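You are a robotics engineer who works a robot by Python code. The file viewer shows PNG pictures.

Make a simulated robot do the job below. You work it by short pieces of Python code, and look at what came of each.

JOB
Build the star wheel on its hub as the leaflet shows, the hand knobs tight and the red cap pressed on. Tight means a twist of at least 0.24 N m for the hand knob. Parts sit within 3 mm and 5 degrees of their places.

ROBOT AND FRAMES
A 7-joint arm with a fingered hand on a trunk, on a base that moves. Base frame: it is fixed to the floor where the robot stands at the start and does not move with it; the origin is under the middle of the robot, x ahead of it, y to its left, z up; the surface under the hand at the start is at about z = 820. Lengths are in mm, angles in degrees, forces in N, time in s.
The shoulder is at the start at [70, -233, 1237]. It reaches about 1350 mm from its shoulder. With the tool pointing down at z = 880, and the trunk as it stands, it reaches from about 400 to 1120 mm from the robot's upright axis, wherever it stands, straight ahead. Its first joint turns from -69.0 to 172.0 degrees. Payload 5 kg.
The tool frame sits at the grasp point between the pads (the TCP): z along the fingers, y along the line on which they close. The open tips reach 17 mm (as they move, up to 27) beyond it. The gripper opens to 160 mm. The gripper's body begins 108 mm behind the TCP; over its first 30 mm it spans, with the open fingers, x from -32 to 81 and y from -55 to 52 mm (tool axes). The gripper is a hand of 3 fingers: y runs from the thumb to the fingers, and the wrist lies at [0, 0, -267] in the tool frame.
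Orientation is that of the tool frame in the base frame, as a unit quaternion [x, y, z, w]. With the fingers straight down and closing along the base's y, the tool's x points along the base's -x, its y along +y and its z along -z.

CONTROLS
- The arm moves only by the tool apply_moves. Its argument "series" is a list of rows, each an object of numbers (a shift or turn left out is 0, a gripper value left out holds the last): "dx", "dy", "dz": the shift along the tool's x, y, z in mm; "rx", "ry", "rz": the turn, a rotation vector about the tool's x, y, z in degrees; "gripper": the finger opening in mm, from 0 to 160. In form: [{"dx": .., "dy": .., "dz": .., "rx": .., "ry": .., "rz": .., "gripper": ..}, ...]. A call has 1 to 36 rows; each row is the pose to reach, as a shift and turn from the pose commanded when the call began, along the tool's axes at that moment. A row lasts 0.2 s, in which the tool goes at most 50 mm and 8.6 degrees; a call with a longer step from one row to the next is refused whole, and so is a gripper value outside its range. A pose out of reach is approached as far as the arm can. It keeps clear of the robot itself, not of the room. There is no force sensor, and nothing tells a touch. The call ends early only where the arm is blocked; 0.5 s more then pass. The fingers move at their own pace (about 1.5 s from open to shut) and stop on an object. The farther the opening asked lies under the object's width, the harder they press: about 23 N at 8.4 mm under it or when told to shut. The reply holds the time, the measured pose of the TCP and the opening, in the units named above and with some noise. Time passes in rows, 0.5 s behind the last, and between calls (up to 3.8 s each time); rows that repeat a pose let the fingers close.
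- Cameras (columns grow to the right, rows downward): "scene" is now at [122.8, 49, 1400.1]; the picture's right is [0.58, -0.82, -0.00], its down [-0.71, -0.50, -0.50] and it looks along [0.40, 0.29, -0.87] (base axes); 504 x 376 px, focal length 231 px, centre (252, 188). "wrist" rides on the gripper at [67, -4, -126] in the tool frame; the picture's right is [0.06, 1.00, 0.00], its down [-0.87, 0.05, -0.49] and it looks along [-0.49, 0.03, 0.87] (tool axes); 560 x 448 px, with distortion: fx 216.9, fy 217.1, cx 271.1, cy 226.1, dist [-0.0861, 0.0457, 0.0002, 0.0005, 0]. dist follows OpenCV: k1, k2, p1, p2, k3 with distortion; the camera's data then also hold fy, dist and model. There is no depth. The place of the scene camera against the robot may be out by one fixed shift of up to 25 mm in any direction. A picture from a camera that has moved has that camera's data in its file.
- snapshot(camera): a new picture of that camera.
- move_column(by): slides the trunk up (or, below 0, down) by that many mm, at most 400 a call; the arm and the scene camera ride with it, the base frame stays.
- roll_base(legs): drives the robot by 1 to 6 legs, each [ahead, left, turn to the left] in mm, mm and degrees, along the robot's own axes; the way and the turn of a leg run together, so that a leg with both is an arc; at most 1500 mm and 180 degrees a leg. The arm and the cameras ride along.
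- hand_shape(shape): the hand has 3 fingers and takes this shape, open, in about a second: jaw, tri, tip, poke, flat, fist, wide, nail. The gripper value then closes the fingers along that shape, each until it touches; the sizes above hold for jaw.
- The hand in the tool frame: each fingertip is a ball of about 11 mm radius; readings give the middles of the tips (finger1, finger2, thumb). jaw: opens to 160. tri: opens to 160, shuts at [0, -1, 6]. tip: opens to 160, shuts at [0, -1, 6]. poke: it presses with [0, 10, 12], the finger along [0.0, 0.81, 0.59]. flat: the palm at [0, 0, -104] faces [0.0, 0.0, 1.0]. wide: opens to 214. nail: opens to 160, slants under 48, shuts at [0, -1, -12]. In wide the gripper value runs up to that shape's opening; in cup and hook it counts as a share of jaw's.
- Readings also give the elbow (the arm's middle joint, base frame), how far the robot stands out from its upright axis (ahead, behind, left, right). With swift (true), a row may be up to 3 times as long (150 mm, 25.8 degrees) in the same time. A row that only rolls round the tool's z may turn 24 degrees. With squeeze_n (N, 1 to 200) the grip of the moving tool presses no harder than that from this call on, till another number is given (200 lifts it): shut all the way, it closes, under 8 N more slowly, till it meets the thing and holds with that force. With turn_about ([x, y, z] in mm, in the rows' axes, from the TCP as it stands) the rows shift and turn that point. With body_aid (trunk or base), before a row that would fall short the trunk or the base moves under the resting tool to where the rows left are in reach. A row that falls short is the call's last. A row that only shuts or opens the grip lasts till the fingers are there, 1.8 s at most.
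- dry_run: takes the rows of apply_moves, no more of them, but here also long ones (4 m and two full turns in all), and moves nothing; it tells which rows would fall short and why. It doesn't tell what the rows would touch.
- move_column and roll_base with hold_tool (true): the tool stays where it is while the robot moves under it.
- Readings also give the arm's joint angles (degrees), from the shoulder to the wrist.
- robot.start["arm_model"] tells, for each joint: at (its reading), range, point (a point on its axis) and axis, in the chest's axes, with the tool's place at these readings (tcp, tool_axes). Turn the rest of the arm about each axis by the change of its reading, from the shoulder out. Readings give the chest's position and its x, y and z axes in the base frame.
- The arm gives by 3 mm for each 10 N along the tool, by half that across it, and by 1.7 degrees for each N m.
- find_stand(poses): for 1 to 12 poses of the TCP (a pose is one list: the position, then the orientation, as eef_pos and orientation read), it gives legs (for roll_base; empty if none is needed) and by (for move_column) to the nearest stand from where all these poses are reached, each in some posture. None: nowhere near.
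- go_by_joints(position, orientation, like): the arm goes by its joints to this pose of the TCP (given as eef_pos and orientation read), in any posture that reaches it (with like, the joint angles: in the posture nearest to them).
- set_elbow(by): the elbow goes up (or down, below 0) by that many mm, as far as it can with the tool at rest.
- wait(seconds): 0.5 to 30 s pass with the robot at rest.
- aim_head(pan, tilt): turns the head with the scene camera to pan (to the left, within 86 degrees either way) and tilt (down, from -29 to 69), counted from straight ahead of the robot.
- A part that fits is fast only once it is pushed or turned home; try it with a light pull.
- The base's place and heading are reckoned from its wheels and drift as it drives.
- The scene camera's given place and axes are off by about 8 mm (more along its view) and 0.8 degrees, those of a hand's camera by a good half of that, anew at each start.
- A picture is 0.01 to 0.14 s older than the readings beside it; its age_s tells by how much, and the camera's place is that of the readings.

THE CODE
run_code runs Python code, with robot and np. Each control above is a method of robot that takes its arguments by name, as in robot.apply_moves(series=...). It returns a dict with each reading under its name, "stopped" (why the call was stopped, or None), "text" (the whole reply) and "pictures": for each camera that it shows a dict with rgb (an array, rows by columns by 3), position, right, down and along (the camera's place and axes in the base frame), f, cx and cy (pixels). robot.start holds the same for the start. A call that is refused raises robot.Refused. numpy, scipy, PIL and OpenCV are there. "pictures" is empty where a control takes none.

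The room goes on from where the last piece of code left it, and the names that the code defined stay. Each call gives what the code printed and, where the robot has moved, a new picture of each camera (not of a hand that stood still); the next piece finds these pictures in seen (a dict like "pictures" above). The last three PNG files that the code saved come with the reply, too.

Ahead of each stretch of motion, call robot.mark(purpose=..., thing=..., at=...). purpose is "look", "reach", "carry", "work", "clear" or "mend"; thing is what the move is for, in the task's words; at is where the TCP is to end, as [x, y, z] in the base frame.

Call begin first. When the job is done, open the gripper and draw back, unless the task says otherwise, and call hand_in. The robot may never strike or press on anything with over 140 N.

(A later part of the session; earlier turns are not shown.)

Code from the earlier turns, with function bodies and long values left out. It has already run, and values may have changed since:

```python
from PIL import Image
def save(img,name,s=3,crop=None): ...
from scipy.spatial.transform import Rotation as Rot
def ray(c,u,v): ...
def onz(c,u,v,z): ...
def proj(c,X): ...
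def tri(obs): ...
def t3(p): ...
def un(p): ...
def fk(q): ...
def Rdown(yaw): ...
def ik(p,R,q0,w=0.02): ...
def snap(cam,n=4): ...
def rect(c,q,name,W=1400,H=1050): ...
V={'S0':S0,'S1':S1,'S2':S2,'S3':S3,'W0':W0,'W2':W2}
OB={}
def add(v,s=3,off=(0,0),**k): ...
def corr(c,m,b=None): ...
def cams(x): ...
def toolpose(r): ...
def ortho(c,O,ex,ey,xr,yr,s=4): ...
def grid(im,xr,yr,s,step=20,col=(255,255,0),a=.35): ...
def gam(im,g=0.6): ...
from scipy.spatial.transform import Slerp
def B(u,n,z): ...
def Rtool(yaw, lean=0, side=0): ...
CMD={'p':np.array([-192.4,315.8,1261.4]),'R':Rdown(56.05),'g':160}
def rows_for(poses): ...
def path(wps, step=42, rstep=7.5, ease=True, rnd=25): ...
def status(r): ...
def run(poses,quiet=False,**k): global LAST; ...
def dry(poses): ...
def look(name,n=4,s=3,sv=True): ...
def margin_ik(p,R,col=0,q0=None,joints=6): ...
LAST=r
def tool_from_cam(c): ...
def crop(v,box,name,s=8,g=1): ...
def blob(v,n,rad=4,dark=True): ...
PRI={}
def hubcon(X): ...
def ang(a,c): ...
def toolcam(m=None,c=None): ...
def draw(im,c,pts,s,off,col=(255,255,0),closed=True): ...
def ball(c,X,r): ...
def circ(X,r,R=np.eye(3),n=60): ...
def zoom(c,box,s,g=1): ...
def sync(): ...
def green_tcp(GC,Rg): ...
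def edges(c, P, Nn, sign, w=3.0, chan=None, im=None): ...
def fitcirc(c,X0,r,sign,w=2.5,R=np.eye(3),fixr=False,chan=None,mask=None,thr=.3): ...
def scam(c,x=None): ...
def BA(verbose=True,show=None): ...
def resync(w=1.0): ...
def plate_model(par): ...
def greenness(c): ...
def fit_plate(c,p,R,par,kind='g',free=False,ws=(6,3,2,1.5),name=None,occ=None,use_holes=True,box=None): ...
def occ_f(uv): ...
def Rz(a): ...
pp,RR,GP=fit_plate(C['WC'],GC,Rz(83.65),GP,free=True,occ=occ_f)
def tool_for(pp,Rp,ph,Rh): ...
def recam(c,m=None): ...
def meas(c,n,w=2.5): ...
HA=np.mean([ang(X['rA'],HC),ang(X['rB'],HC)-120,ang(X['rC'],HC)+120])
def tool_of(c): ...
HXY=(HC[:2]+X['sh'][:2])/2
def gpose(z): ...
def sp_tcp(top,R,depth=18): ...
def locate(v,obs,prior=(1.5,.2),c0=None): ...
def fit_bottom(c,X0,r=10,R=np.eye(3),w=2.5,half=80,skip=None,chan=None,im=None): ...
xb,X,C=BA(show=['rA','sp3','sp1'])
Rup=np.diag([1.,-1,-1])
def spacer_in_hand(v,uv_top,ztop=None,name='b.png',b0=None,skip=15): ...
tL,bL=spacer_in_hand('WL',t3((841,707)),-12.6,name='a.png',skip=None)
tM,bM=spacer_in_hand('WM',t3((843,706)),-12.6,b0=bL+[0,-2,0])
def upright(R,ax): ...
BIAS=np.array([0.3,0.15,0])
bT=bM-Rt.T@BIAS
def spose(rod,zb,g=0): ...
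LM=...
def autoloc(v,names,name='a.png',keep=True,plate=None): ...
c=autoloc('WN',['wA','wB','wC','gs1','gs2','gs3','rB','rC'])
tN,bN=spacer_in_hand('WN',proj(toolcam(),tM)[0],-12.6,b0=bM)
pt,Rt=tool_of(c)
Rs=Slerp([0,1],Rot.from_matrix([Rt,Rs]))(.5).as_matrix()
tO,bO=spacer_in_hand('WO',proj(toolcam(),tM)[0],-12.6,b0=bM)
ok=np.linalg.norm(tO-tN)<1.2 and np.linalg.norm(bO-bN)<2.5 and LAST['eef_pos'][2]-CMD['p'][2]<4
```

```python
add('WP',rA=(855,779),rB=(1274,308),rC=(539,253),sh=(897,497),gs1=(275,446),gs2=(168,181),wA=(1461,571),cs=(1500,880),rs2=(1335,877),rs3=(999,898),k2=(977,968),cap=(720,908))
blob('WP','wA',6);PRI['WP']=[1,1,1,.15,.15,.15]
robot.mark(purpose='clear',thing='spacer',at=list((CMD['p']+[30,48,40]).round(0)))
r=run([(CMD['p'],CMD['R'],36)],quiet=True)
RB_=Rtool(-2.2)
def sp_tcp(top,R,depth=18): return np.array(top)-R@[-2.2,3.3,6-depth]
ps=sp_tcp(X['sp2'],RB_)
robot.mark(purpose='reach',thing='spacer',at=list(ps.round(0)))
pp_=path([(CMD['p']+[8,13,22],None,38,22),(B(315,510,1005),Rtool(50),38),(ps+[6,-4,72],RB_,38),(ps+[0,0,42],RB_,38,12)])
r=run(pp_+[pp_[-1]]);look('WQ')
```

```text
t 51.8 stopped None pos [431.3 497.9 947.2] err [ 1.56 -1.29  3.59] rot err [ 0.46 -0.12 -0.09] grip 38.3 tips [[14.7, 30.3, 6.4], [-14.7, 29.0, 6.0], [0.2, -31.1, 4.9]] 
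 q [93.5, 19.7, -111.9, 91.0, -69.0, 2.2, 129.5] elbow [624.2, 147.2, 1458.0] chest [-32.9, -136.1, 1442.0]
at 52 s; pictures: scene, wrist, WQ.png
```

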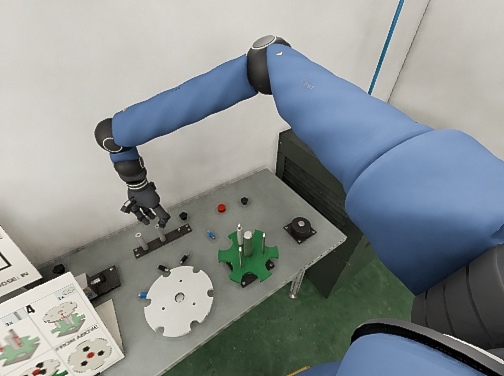

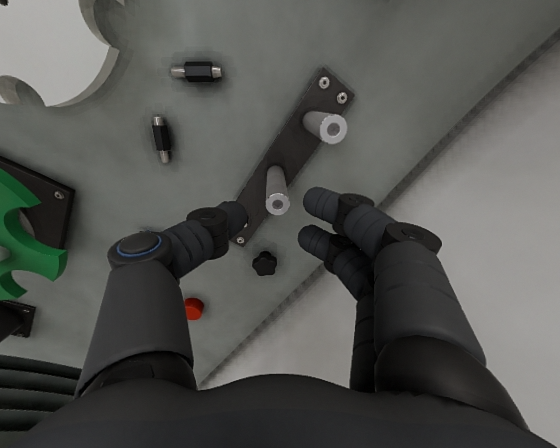

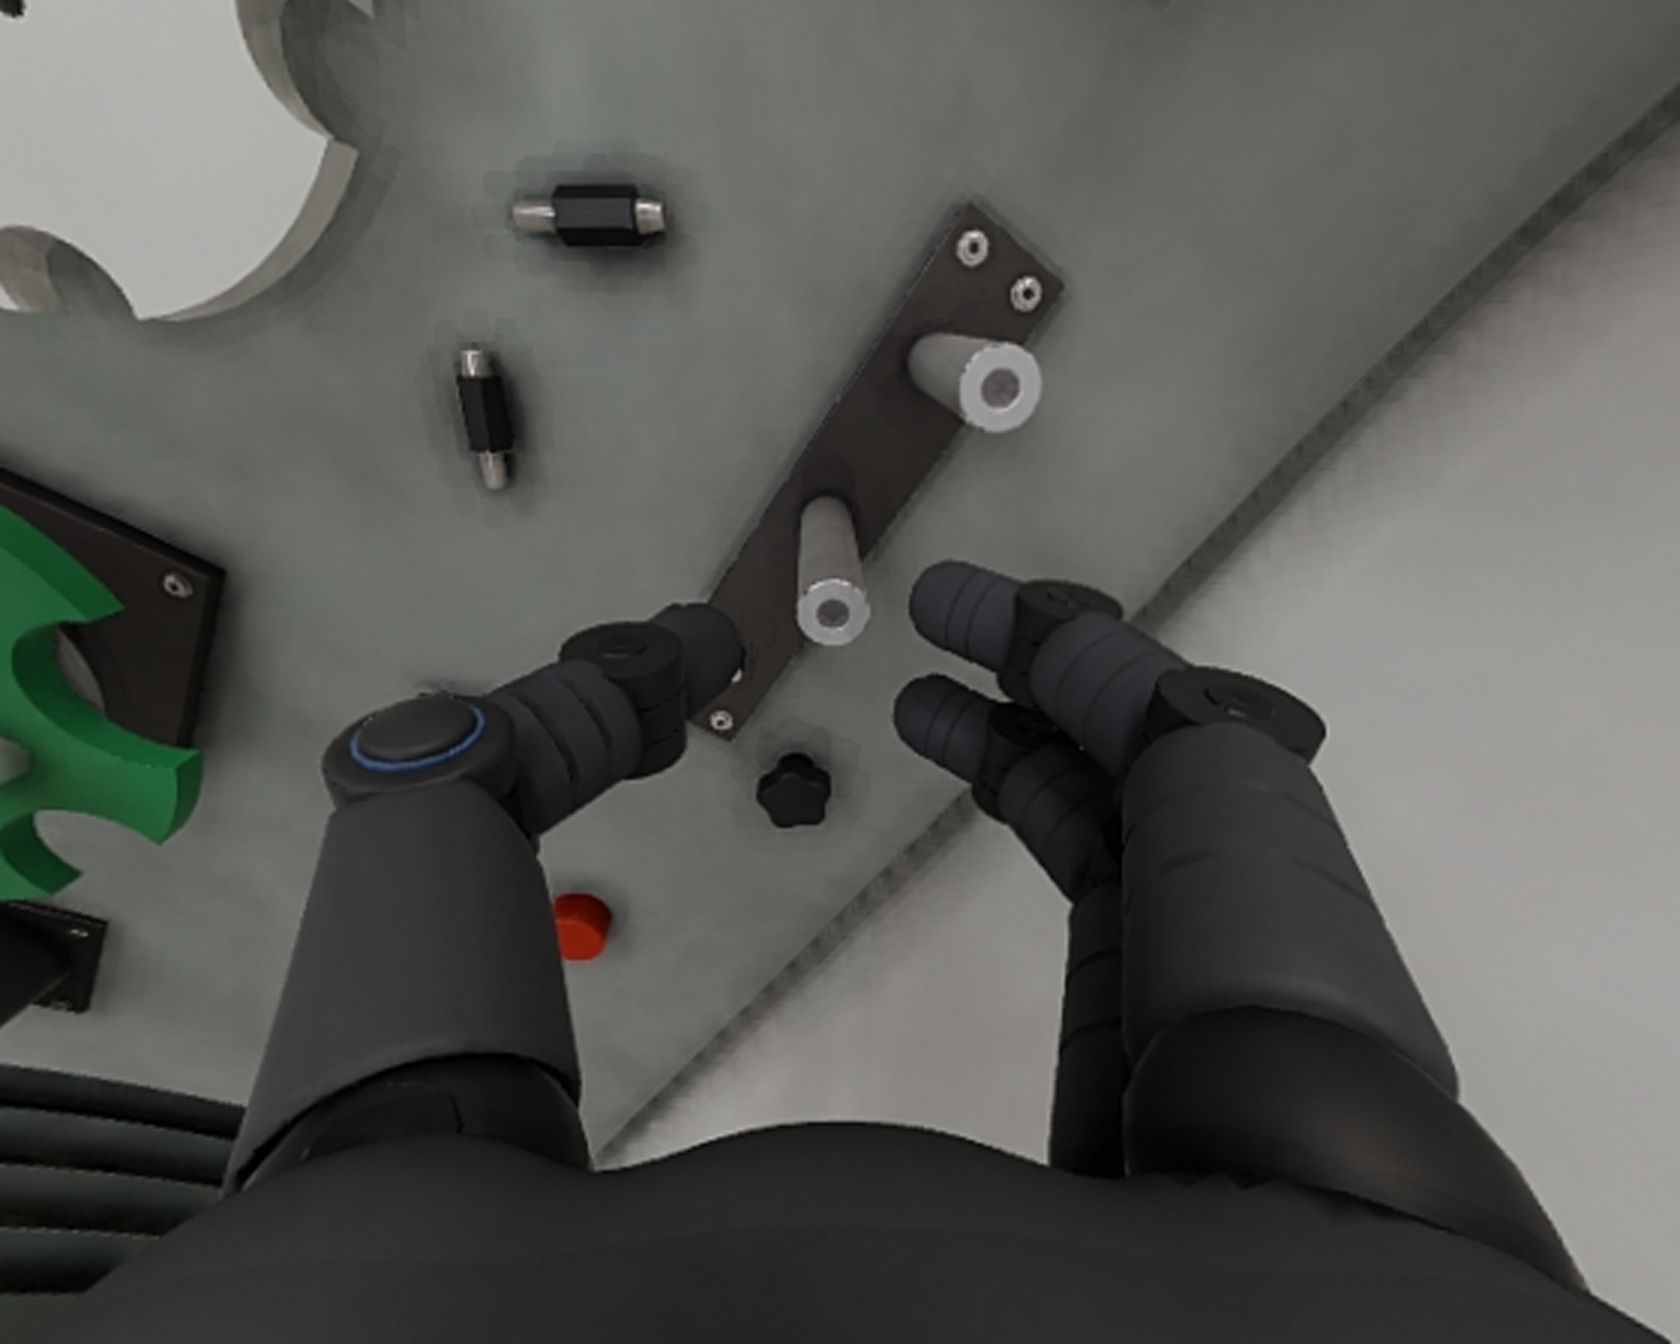

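```python
add('WQ',sp2=(833,612),sp1=(1000,388),rs2=(973,247),rs1=(1026,293),rs3=(721,720),bs1=(177,585),k2=(793,796),gs1=(80,932))
PRI['WQ']=[1,1,1,.15,.15,.15]
xb,X,C=BA(verbose=False)
def refsp(v,n):
    o=fitcirc(C[v],X[n],9.9,-1,1.5);o2=fitcirc(C[v],X[n],4.4,1,1.2);OB[(v,n)]=tuple((o[3]+2*o2[3])/3)
refsp('WQ','sp1');refsp('WQ','sp2')
for n,rr,sg in(('rA',3,-1),('rB',3,-1),('rC',3,-1),('sh',12,0)):
    o=fitcirc(C['WP'],X[n],rr,0 if n!='rB' else -1,1.2);print(n,round(o[1],2),round(o[2],2),o[3]-OB[('WP',n)])
xb,X,C=BA(show=['sp1','sp2','rA','rB','rC','sh','k2'])
pt,Rt=tool_of(C['WQ']);print(pt-CMD['p'],np.degrees(Rot.from_matrix(Rt@CMD['R'].T).as_rotvec()))
```

```text
rA 3.01 0.16 [0.15 0.38]
rB 3.02 0.18 [0.1  0.67]
rC 2.98 0.33 [-0.04 -0.5 ]
sh 11.95 0.29 [-0.07  1.33]
cost 114.5715971455431 scene [-8.39  9.1   8.64 -0.55 -0.45 -0.22] [ 2.79  5.44 -1.68] wrist [-2.89 -2.4  -5.05 -0.39 -0.06 -0.15] +- [0.65 1.57 2.56 0.07 0.07 0.09] base [-3.35  3.24  0.54]
W0 [ 0.16  0.83  0.11 -0.1   0.03 -0.01]
W2 [ 0.09  0.09 -0.63 -0.03 -0.09  0.08]
WA [-1.03 -1.79 -0.3   0.05  0.04 -0.02]
WB [ 0.1  -1.23  1.18  0.02  0.   -0.12]
WC [-0.42 -0.31  0.42  0.06 -0.03  0.02]
WG [ 1.37  0.59 -0.13  0.05 -0.03 -0.06]
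WH [ 0.07  0.88 -0.32 -0.03 -0.01 -0.06]
WI [-0.08  0.3  -0.47 -0.11  0.04 -0.04]
WK [-0.06  0.39 -0.26  0.07  0.05  0.12]
WL [ 0.02  0.4  -0.54 -0.04  0.03  0.02]
WM [-0.36 -0.09 -0.82 -0.14  0.09  0.01]
WN [-0.12  0.42  1.11  0.13 -0.02  0.03]
WP [-0.12  0.03  0.29  0.06 -0.11  0.03]
WQ [-0.34 -0.51 -0.01 -0.03  0.03  0.1 ]
k2 [559.13 491.46 840.64] [226.07 709.13 840.64] sd [1.1 1.2 3.1] {'W0': 0.3, 'WA': 0.3, 'WB': 0.2, 'WG': 0.5, 'WK': 1.3, 'WP': 0.5, 'WQ': 0.6}
rA [508.54 192.6  993.34] [336.63 426.96 993.34] sd [0.8 1.  2.9] {'W0': 0.3, 'WA': 0.1, 'WB': 0.4, 'WH': 0.4, 'WP': 0.1}
rB [427.26 149.95 993.4 ] [288.94 348.55 993.4 ] sd [0.8 1.  2.9] {'WA': 0.2, 'WB': 0.3, 'WI': 0.3, 'WH': 0.3, 'WM': 0.1, 'WN': 0.3, 'WP': 0.3}
rC [504.91 101.08 993.3 ] [380.66 346.65 993.3 ] sd [0.8 1.  2.9] {'WA': 0.4, 'WB': 0.0, 'WI': 0.2, 'WH': 0.2, 'WM': 0.5, 'WN': 0.2, 'WP': 0.3}
sh [480.07 147.57 998.32] [335.42 373.71 998.32] sd [0.8 1.  2.9] {'WA': 0.2, 'WB': 0.0, 'WG': 0.2, 'WH': 0.3, 'WM': 0.2, 'WP': 0.1}
sp1 [373.47 539.83 912.59] [ 42.05 654.98 912.59] sd [1.  1.  2.9] {'W0': 0.1, 'WA': 0.2, 'WK': 0.2, 'WL': 0.0, 'WQ': 0.1}
sp2 [432.55 502.4  912.6 ] [111.96 653.32 912.6 ] sd [1.  0.9 2.9] {'W0': 0.1, 'WA': 0.1, 'WQ': 0.0}
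[1.07 1.01 3.94] [ 0.47 -0.15 -0.1 ]
at 52 s; pictures: none, as the robot has not moved
```

```python
CMD['p']=CMD['p']+[1.2,0,3.5];CMD['R']=Rt
ps=sp_tcp(X['sp2'],RB_)
r=run([(ps+[0,0,30],RB_,38),(ps+[0,0,14],RB_,35),(ps+[0,0,4],RB_,32),(ps,RB_,30)]);look('WR',sv=False)
c=autoloc('WR',['rs1','rs2','rs3','bs1'],keep=False)
pt,Rt=tool_of(c);print(pt-CMD['p'],np.degrees(Rot.from_matrix(Rt@CMD['R'].T).as_rotvec()))
tq=Rt.T@(X['sp2']-pt);print('pred top',tq)
t_,b_=spacer_in_hand('WR',proj(toolcam(),tq)[0],tq[2],b0=tq+[0,0,88],skip=None)
```

```text
t 52.9 stopped None pos [430.  499.3 899.5] err [-0.22  0.11 -1.1 ] rot err [-0.23 -0.11 -0.09] grip 30.7 tips [[15.5, 25.5, 6.1], [-14.7, 24.4, 6.2], [-0.4, -26.1, 4.0]] 
 q [90.0, 18.8, -112.7, 88.2, -67.4, 0.3, 127.8] elbow [618.1, 155.6, 1425.6] chest [-33.1, -135.8, 1442.1]
 locate WR [ 1.51  1.2   0.02 -0.05  0.05  0.07] res {'rs1': 0.1, 'rs2': 0.06}
 locate WR [ 1.28  1.64 -0.83 -0.08  0.03  0.07] res {'rs1': 0.04, 'rs2': 0.07, 'rs3': 0.06}
[ 0.19  1.12 -0.93] [ 0.04 -0.1  -0.  ]
pred top [ -2.07   2.18 -12.93]
top r 9.942955301110613 0.38599729201733946 4.404750960549652 0.13308848960890504 [ -2.27   2.37 -12.93]
bottom [-1.91  2.31 75.07] 0.07 33
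at 53 s; pictures: scene, wrist, a.png, b.png
```

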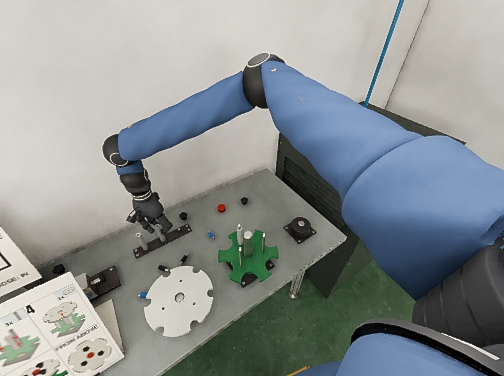

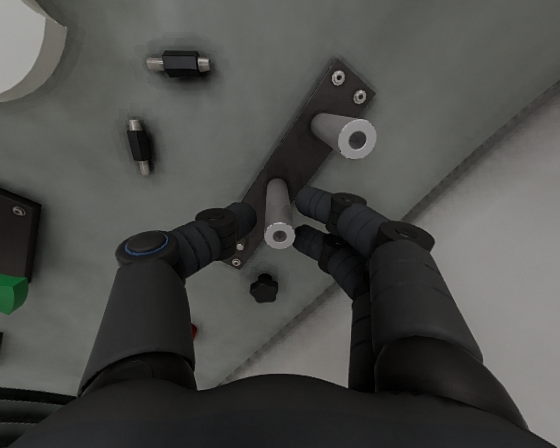

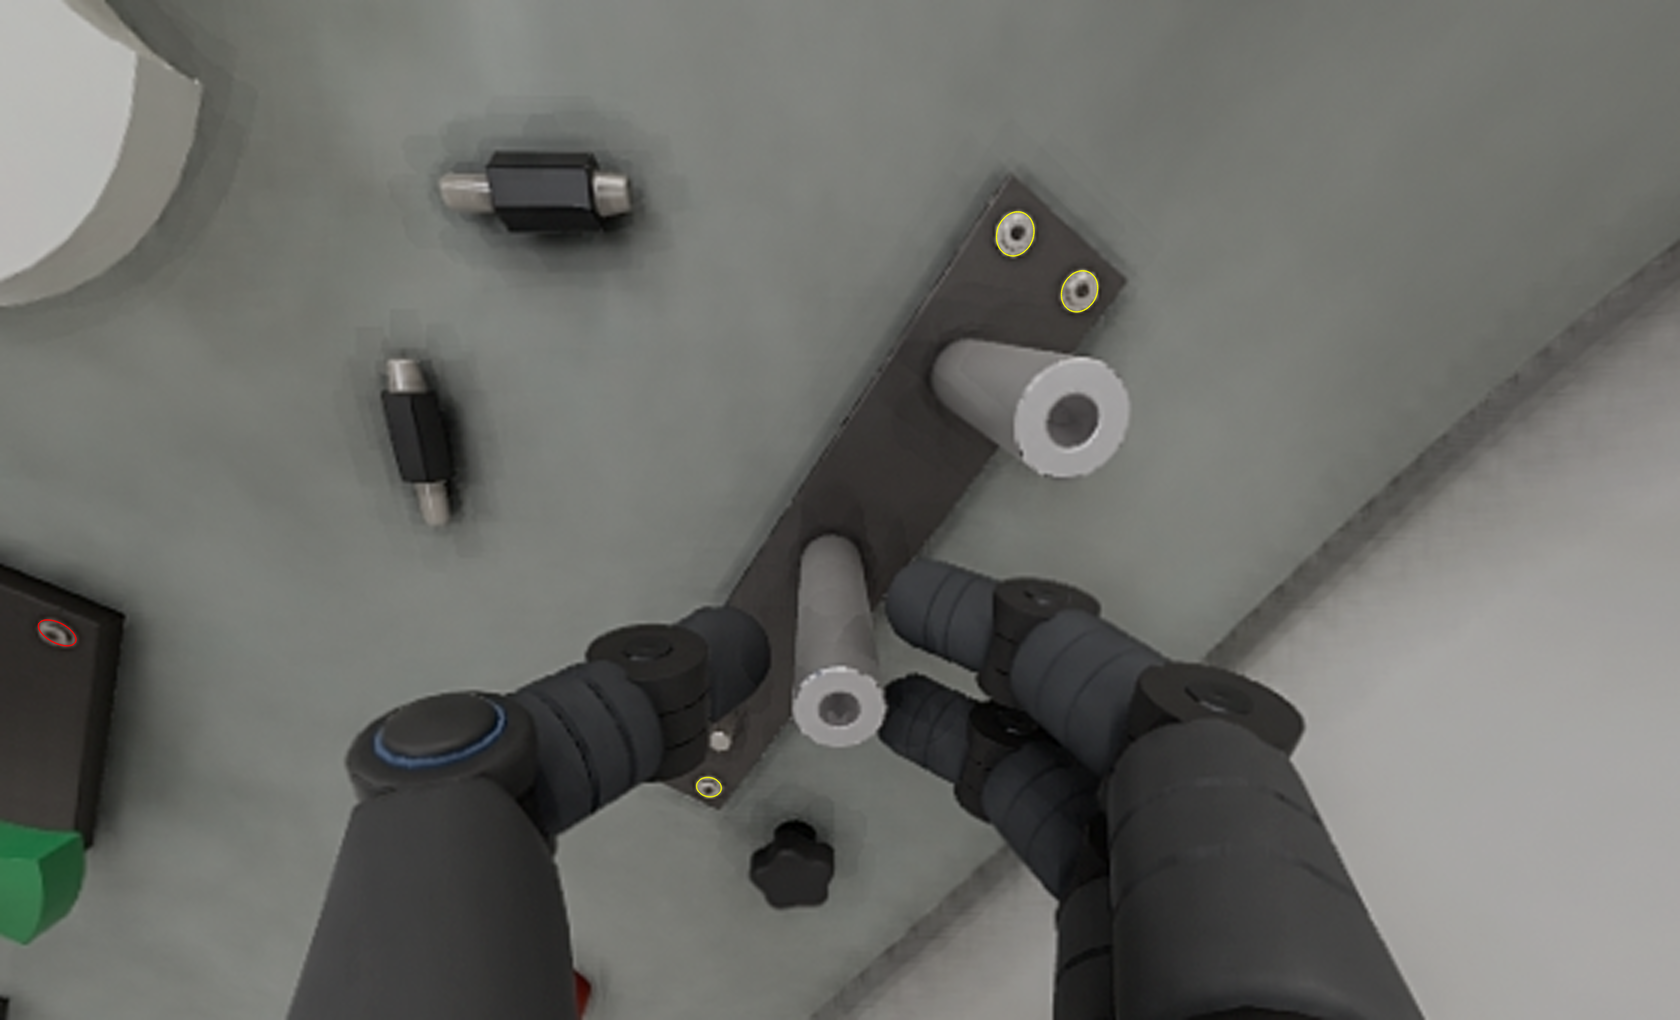

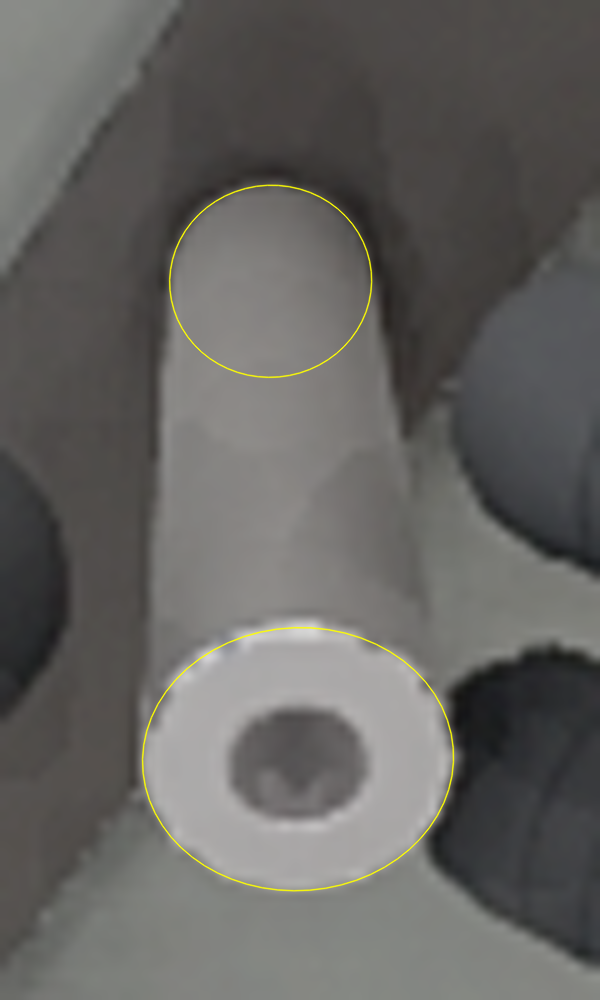

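```python
def carry_spacer(rod,Rr,via,tag):
    p0_=CMD['p'].copy()
    run([(p0_,Rr,0)],quiet=True);look(tag+'0',sv=False)
    ph_=np.r_[rod[:2],rod[2]+14+75.2]-Rr@[-1.5,2.2,0]
    robot.mark(purpose='carry',thing='spacer',at=list(np.r_[rod[:2],957].round(0)))
    pp_=[(p0_+[0,0,dz],Rr,0) for dz in(4,13,30,55)]
    sv=dict(CMD);CMD['p']=pp_[-1][0];CMD['R']=Rr
    pp_+=path([(via,Rr,0),(ph_+(via-ph_)*[.1,.1,0]+[0,0,8],Rr,0,36),(ph_,Rr,0,10)],step=38,ease=False);CMD.update(sv)
    r=run(pp_+[pp_[-1]]*2);look(tag+'1')
carry_spacer(X['rB'],RB_,B(190,500,1088),'WS')
c=autoloc('WS1',['wA','wB','wC','gs1','gs2','gs3','rA','rC','bs1','bs2','bs3','bs4'])
tM,bM=spacer_in_hand('WS1',proj(toolcam(),[-2.7,3.5,-12.9])[0],-12.9,b0=np.array([-1.5,2,75.1]))
```

```text
t 59.0 stopped None pos [ 427.   148.1 1083.5] err [1.32 0.29 0.9 ] rot err [-0.23 -0.11 -0.09] grip 8.0 tips [[15.3, 11.0, 5.8], [-15.2, 16.8, 6.3], [0.7, -12.6, 4.4]] 
 q [112.7, 47.0, -118.0, 140.5, -71.6, 1.3, 148.3] elbow [726.6, -112.5, 1581.9] chest [-32.9, -139.3, 1441.6]
 locate WS1 [ 0.82 -0.17  1.   -0.    0.05  0.16] res {'wA': 0.1, 'wB': 0.07, 'gs2': 1.9, 'bs2': 0.32, 'bs3': 0.51}
 locate WS1 [ 1.32 -0.09  1.49  0.01  0.12 -0.02] res {'wA': 0.15, 'wB': 0.07, 'gs1': 0.1, 'bs1': 0.23, 'bs2': 0.04, 'bs3': 0.16}
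top r 10.810595767881894 0.7125296292270733 4.437090358115501 0.17896626889551426 [ -3.48   5.63 -12.9 ]
bottom [-2.2   1.08 75.1 ] 0.06 26
at 59 s; pictures: scene, wrist, WS1.png, a.png, b.png
```

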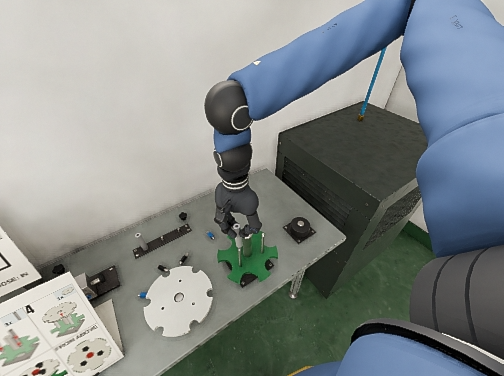

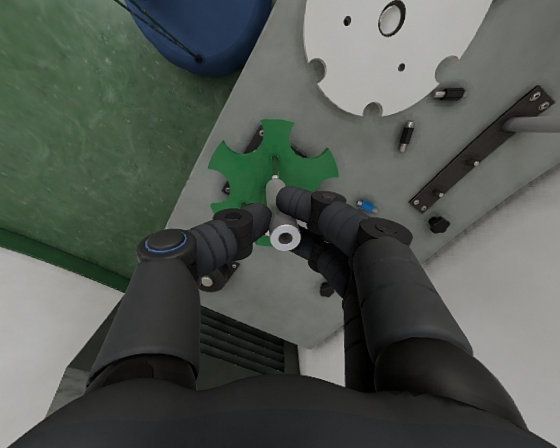

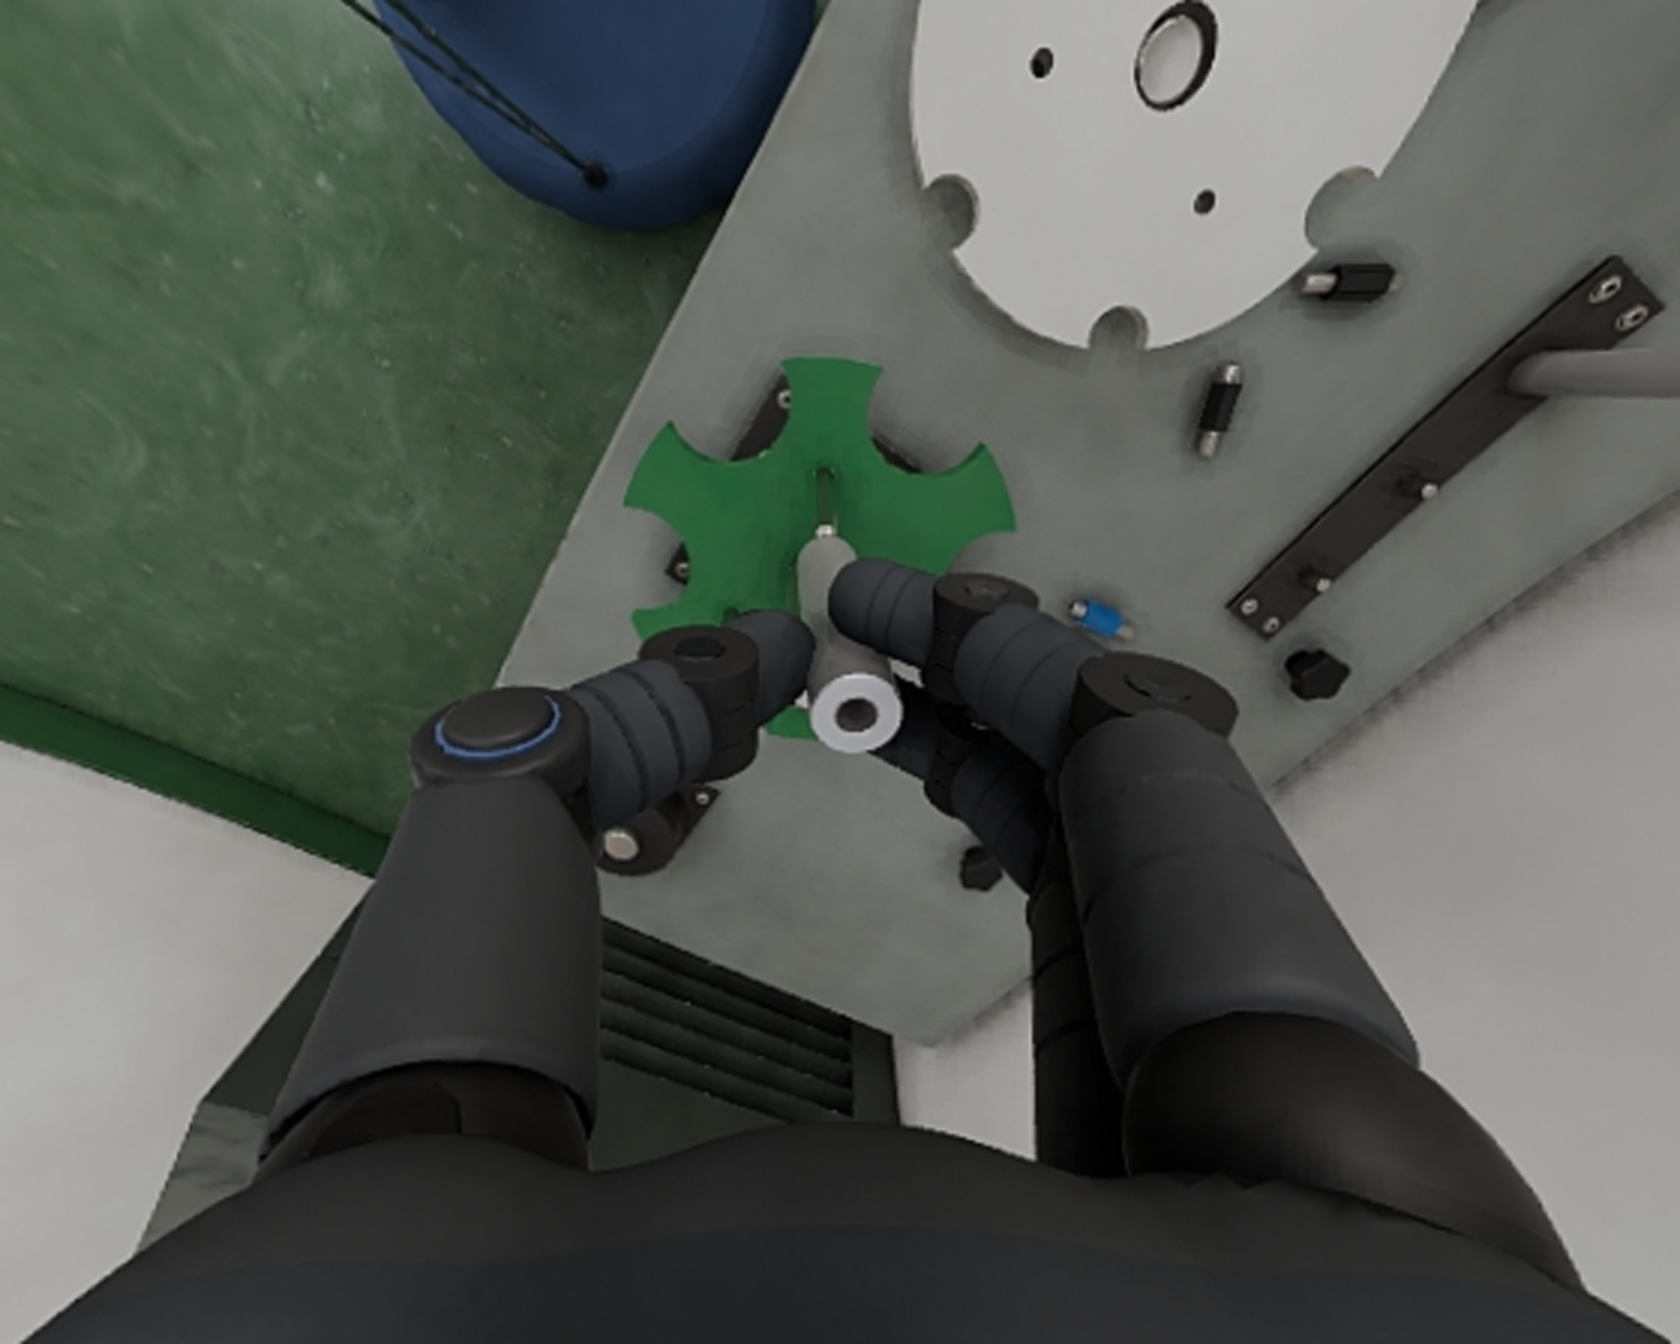

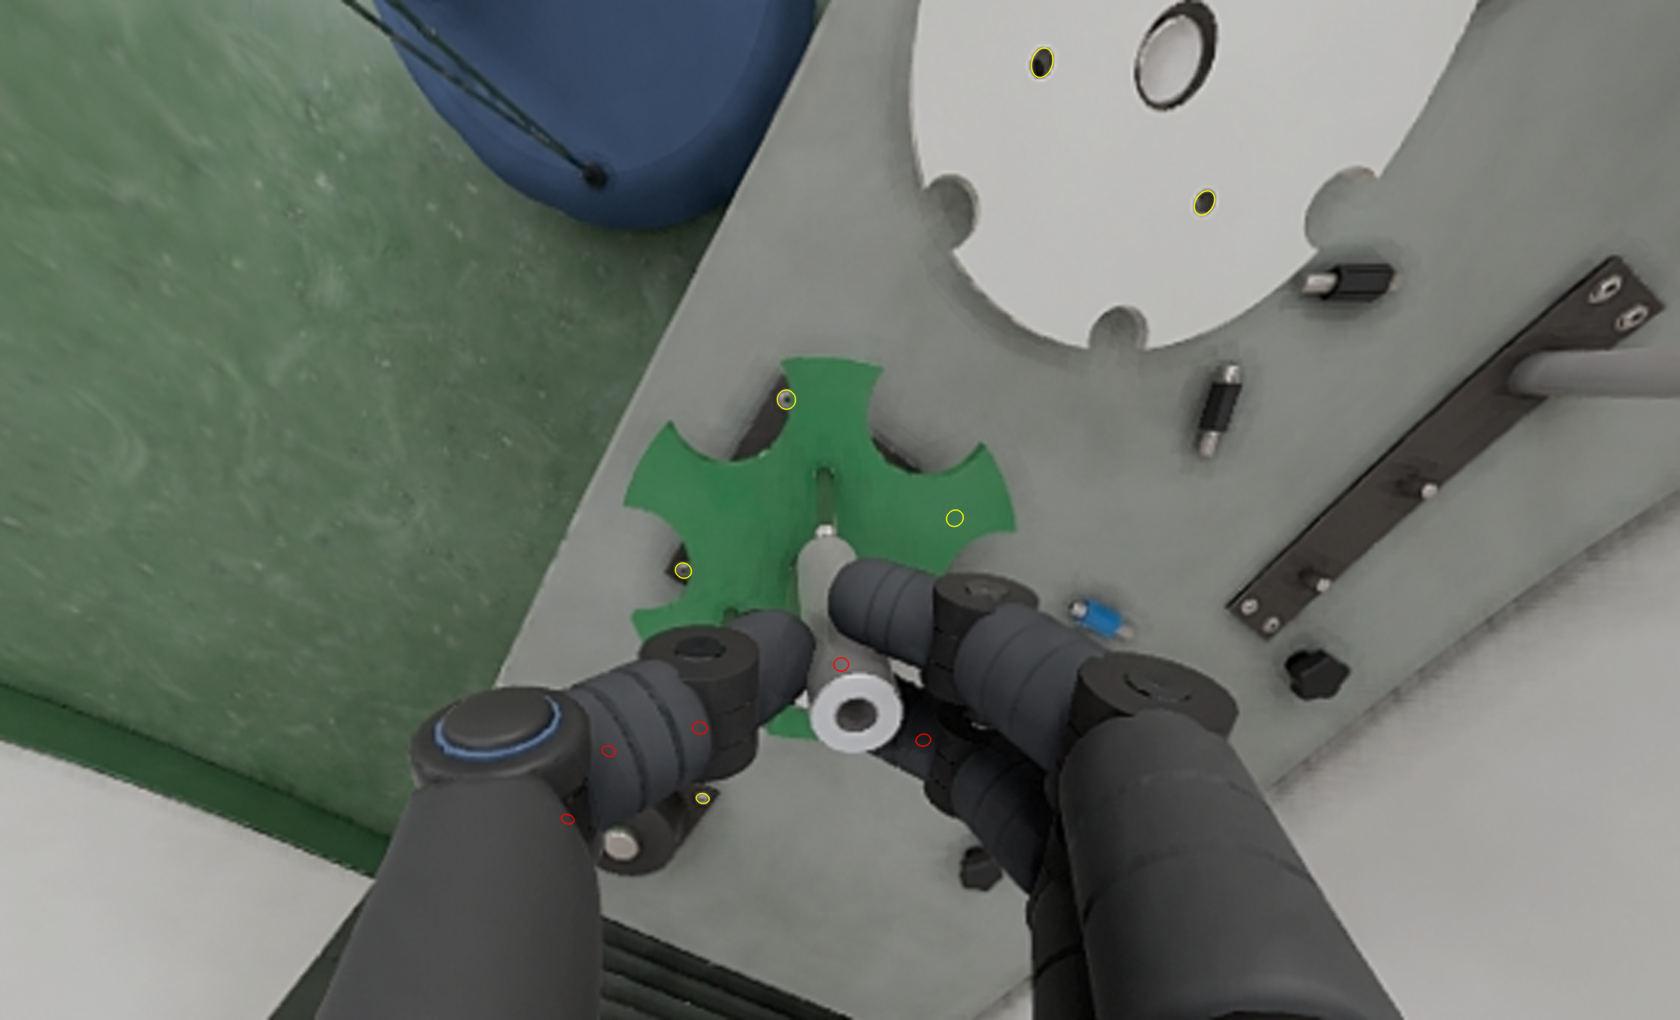

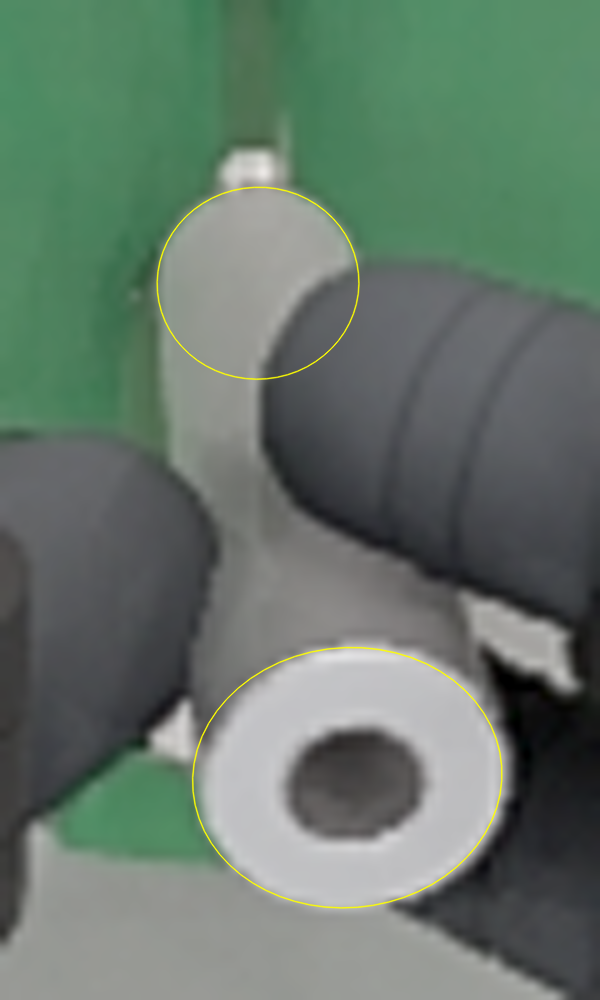

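```python
for k in [k for k in OB if k[0]=='WS1']: del OB[k]
c=autoloc('WS1',['wA','wB','gs1','rs1','rs2','rs3','rs4'])
def hand_occ(uv): return uv[:,1]>182
def green_check(c,occ=hand_occ,name=None):
    pp,RR,_=fit_plate(c,np.r_[HXY,880.5],Rz(HA),GP,occ=occ,use_holes=False,ws=(3,2,1.5),name=name);print('green',pp,Rot.from_matrix(RR).as_euler('zyx',degrees=True));return pp,RR
xb,X,C=BA(show=['rB','sh'])
HXY=(sum(X['r'+j] for j in 'ABC')[:2]/3+X['sh'][:2])/2
for v in('WM','WN','WP','WS1'): green_check(C[v],occ=lambda uv:uv[:,1]>172)
for v,uv in(('WS0',(848,712)),('WS1',(856,713))):
    tM,bM=spacer_in_hand(v,t3(uv),-12.9,b0=np.array([-2,1.5,75.1]),name=v+'.png')
pt,Rt=tool_of(C['WS1']);print(pt-CMD['p'],np.degrees(Rot.from_matrix(Rt@CMD['R'].T).as_rotvec()))
print('bottom world',pt+Rt@bM,'top',pt+Rt@tM,'rod',X['rB'])
```

```text
locate WS1 [ 1.14  0.16  0.78 -0.02  0.08 -0.  ] res {'wA': 0.09, 'wB': 0.08, 'rs3': 0.11, 'rs4': 0.1}
 locate WS1 [ 0.94  0.24  1.29  0.03  0.14 -0.  ] res {'wA': 0.15, 'wB': 0.08, 'gs1': 0.12, 'rs1': 0.17, 'rs2': 0.16, 'rs3': 0.09, 'rs4': 0.14}
cost 116.53631140327609 scene [-8.39  9.13  8.56 -0.56 -0.45 -0.22] [ 2.39  5.84 -1.7 ] wrist [-2.59 -2.77 -5.   -0.38 -0.05 -0.14] +- [0.6  1.47 2.51 0.07 0.07 0.09] base [-3.56  2.83  0.53]
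W0 [ 0.17  0.89 -0.02 -0.11  0.03 -0.01]
W2 [ 0.14  0.11 -0.67 -0.03 -0.09  0.08]
WA [-0.98 -1.76 -0.43  0.05  0.03 -0.02]
WB [ 0.1  -1.22  1.1   0.02 -0.   -0.12]
WC [-0.4  -0.3   0.44  0.06 -0.03  0.02]
WG [ 1.37  0.57 -0.19  0.05 -0.03 -0.06]
WH [ 0.08  0.84 -0.39 -0.03 -0.02 -0.06]
WI [-0.07  0.22 -0.51 -0.11  0.03 -0.04]
WK [-0.04  0.42 -0.19  0.07  0.04  0.12]
WL [ 0.06  0.42 -0.47 -0.04  0.02  0.02]
WM [-0.37 -0.08 -0.94 -0.14  0.09  0.01]
WN [-0.14  0.42  0.99  0.13 -0.03  0.03]
WP [-0.12 -0.01  0.19  0.06 -0.12  0.03]
WQ [-0.59 -0.64 -0.05 -0.03  0.01  0.1 ]
WS1 [ 0.54  0.1   0.93  0.02  0.11 -0.01]
rB [426.78 149.76 993.19] [288.63 348.14 993.19] sd [0.7 0.8 2.8] {'WA': 0.2, 'WB': 0.3, 'WI': 0.3, 'WH': 0.3, 'WM': 0.1, 'WN': 0.3, 'WP': 0.3}
sh [479.62 147.38 998.11] [335.14 373.31 998.11] sd [0.7 0.8 2.9] {'WA': 0.2, 'WB': 0.0, 'WG': 0.2, 'WH': 0.3, 'WM': 0.2, 'WP': 0.1}
fit n 155 med 0.082 par [107.99  99.93  31.34   4.56  15.43]
green [480.57 147.77 879.68] [57.58 -0.07  0.13]
fit n 154 med 0.074 par [107.99  99.93  31.34   4.56  15.43]
green [480.38 147.64 879.8 ] [57.5   0.01  0.12]
fit n 80 med 0.098 par [107.99  99.93  31.34   4.56  15.43]
green [480.44 147.85 879.99] [57.57  0.04  0.17]
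fit n 37 med 0.059 par [107.99  99.93  31.34   4.56  15.43]
green [480.71 147.73 878.44] [57.68  1.88  0.07]
top r 9.898260077210477 0.3559971710332416 4.401595359389923 0.20517335265106626 [ -3.39   6.16 -12.9 ]
bottom [-1.59  2.27 75.1 ] 0.06 26
top r 9.8665018315527 0.29678306492438333 4.428317712008304 0.17814671606766475 [ -3.15   6.41 -12.9 ]
bottom [-1.79  1.38 75.1 ] 0.06 26
[1.37 0.7  0.94] [-0.03  0.08 -0.01]
bottom world [ 428.78  149.78 1008.44] top [ 430.46  154.8  1096.43] rod [426.78 149.76 993.19]
at 59 s; pictures: a.png, WS0.png, WS1.png
```

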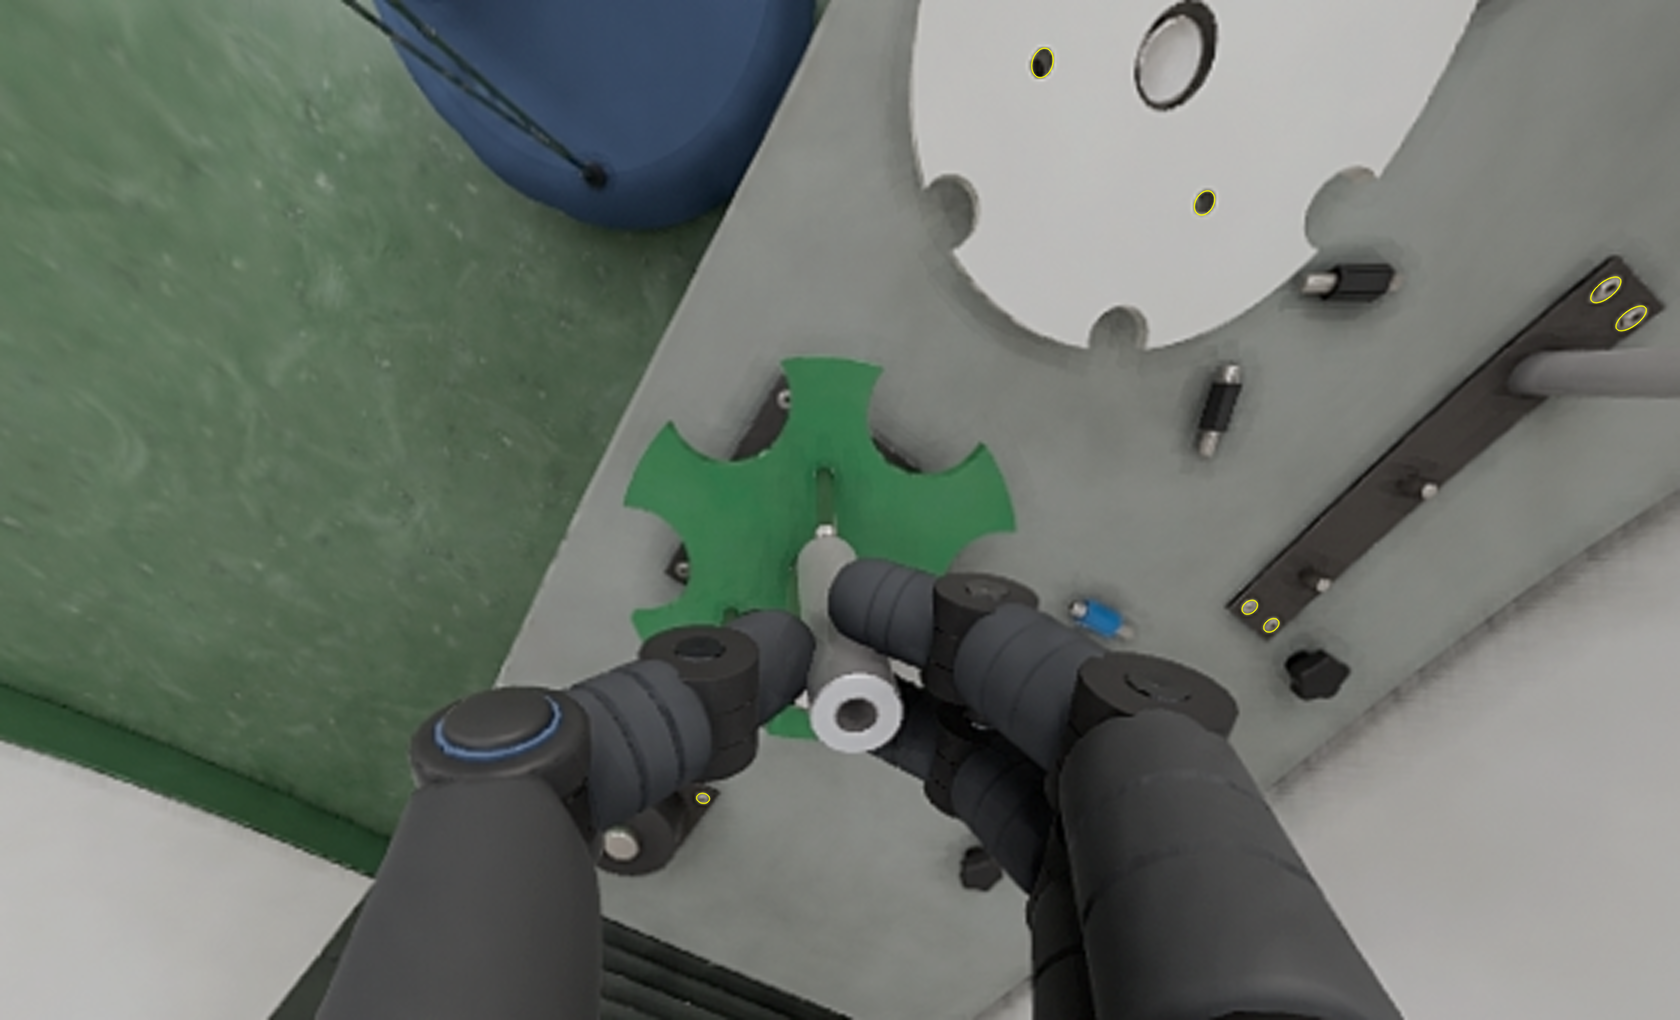

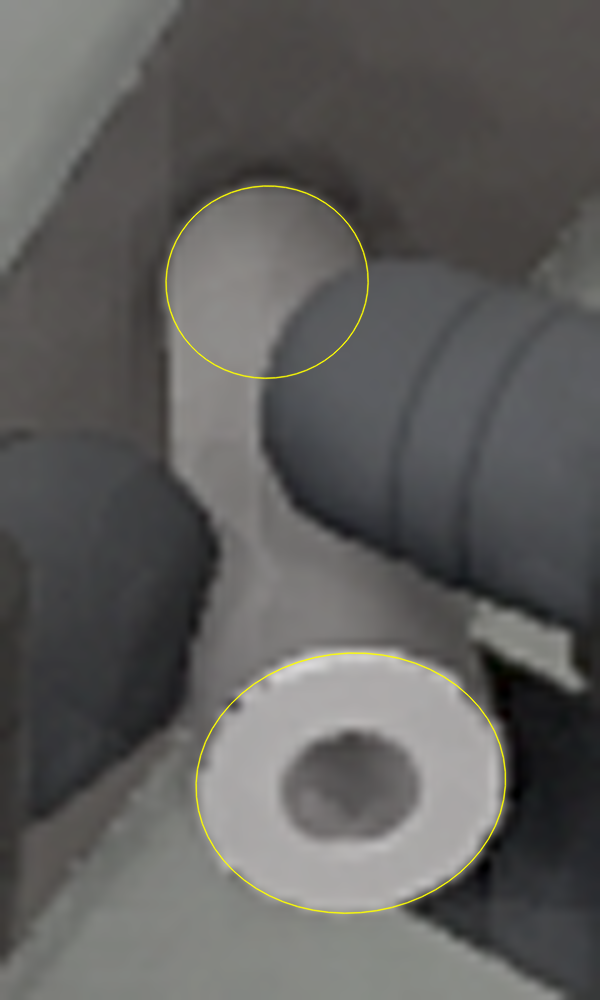

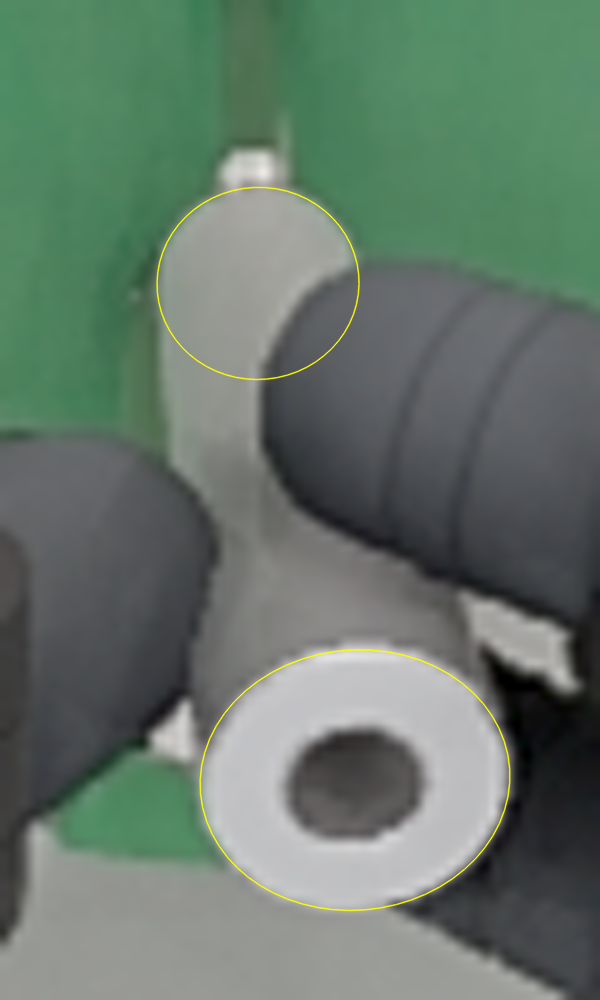

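```python
bT=bM.copy();Rs=upright(Rt,tM-bT);CMD['p'],CMD['R']=pt,Rt
sl=Slerp([0,1],Rot.from_matrix([Rt,Rs]))
def spose(rod,zb,g=0,R=None):
    R=Rs if R is None else R;return (np.r_[rod[:2],zb]-R@bT,R,g)
rod=X['rB']
r=run([spose(rod,1004,R=sl(.6).as_matrix())]+[spose(rod,z) for z in(1000,997.5,997.5)]);look('WT',sv=False)
c=autoloc('WT',['wA','wB','gs1','rs1','rs2','rs3','rs4'])
tN,bN=spacer_in_hand('WT',proj(toolcam(),tM)[0],-12.9,b0=bM)
pt,Rt=tool_of(c);print(pt-CMD['p'],np.degrees(Rot.from_matrix(Rt@CMD['R'].T).as_rotvec()))
print('bottom world',pt+Rt@bN,'top',pt+Rt@tN,'rod',rod);green_check(c,occ=lambda uv:uv[:,1]>182)
box=(250,140,310,240);im=zoom(c,box,10,.6)
for z in(993,981,880): draw(im,c,circ(np.r_[rod[:2],z],4),10,box[:2])
Image.fromarray(im).save('b.png')
```

```text
t 60.1 stopped None pos [ 422.5  143.4 1070.8] err [-1.12 -0.81 -1.56] rot err [-0.16 -0.08  0.03] grip 8.0 tips [[15.3, 11.0, 5.8], [-15.2, 16.8, 6.3], [0.7, -12.6, 4.4]] 
 q [111.2, 47.8, -118.4, 142.9, -70.9, -4.5, 149.7] elbow [732.0, -118.1, 1574.3] chest [-32.8, -138.9, 1441.6]
 locate WT [ 2.17 -0.6  -0.13 -0.02  0.01 -0.04] res {'wA': 0.14, 'wB': 0.0, 'rs2': 0.19, 'rs3': 0.23, 'rs4': 0.01}
 locate WT [ 1.74 -0.44  0.15  0.02  0.08 -0.02] res {'wA': 0.12, 'wB': 0.02, 'gs1': 0.05, 'rs1': 0.33, 'rs2': 0.59, 'rs3': 0.13, 'rs4': 0.1}
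top r 9.861636744187292 0.3476473866213368 4.439327976645144 0.1809349188276931 [ -3.13   6.43 -12.9 ]
bottom [-1.77  1.32 75.1 ] 0.07 26
[-0.68 -0.16 -1.46] [-0.1  -0.08  0.01]
bottom world [426.19 149.4  996.03] top [ 426.07  149.65 1084.19] rod [426.78 149.76 993.19]
fit n 47 med 0.065 par [107.99  99.93  31.34   4.56  15.43]
green [480.61 147.86 879.27] [57.61  0.11  0.15]
at 60 s; pictures: scene, wrist, a.png, b.png
```

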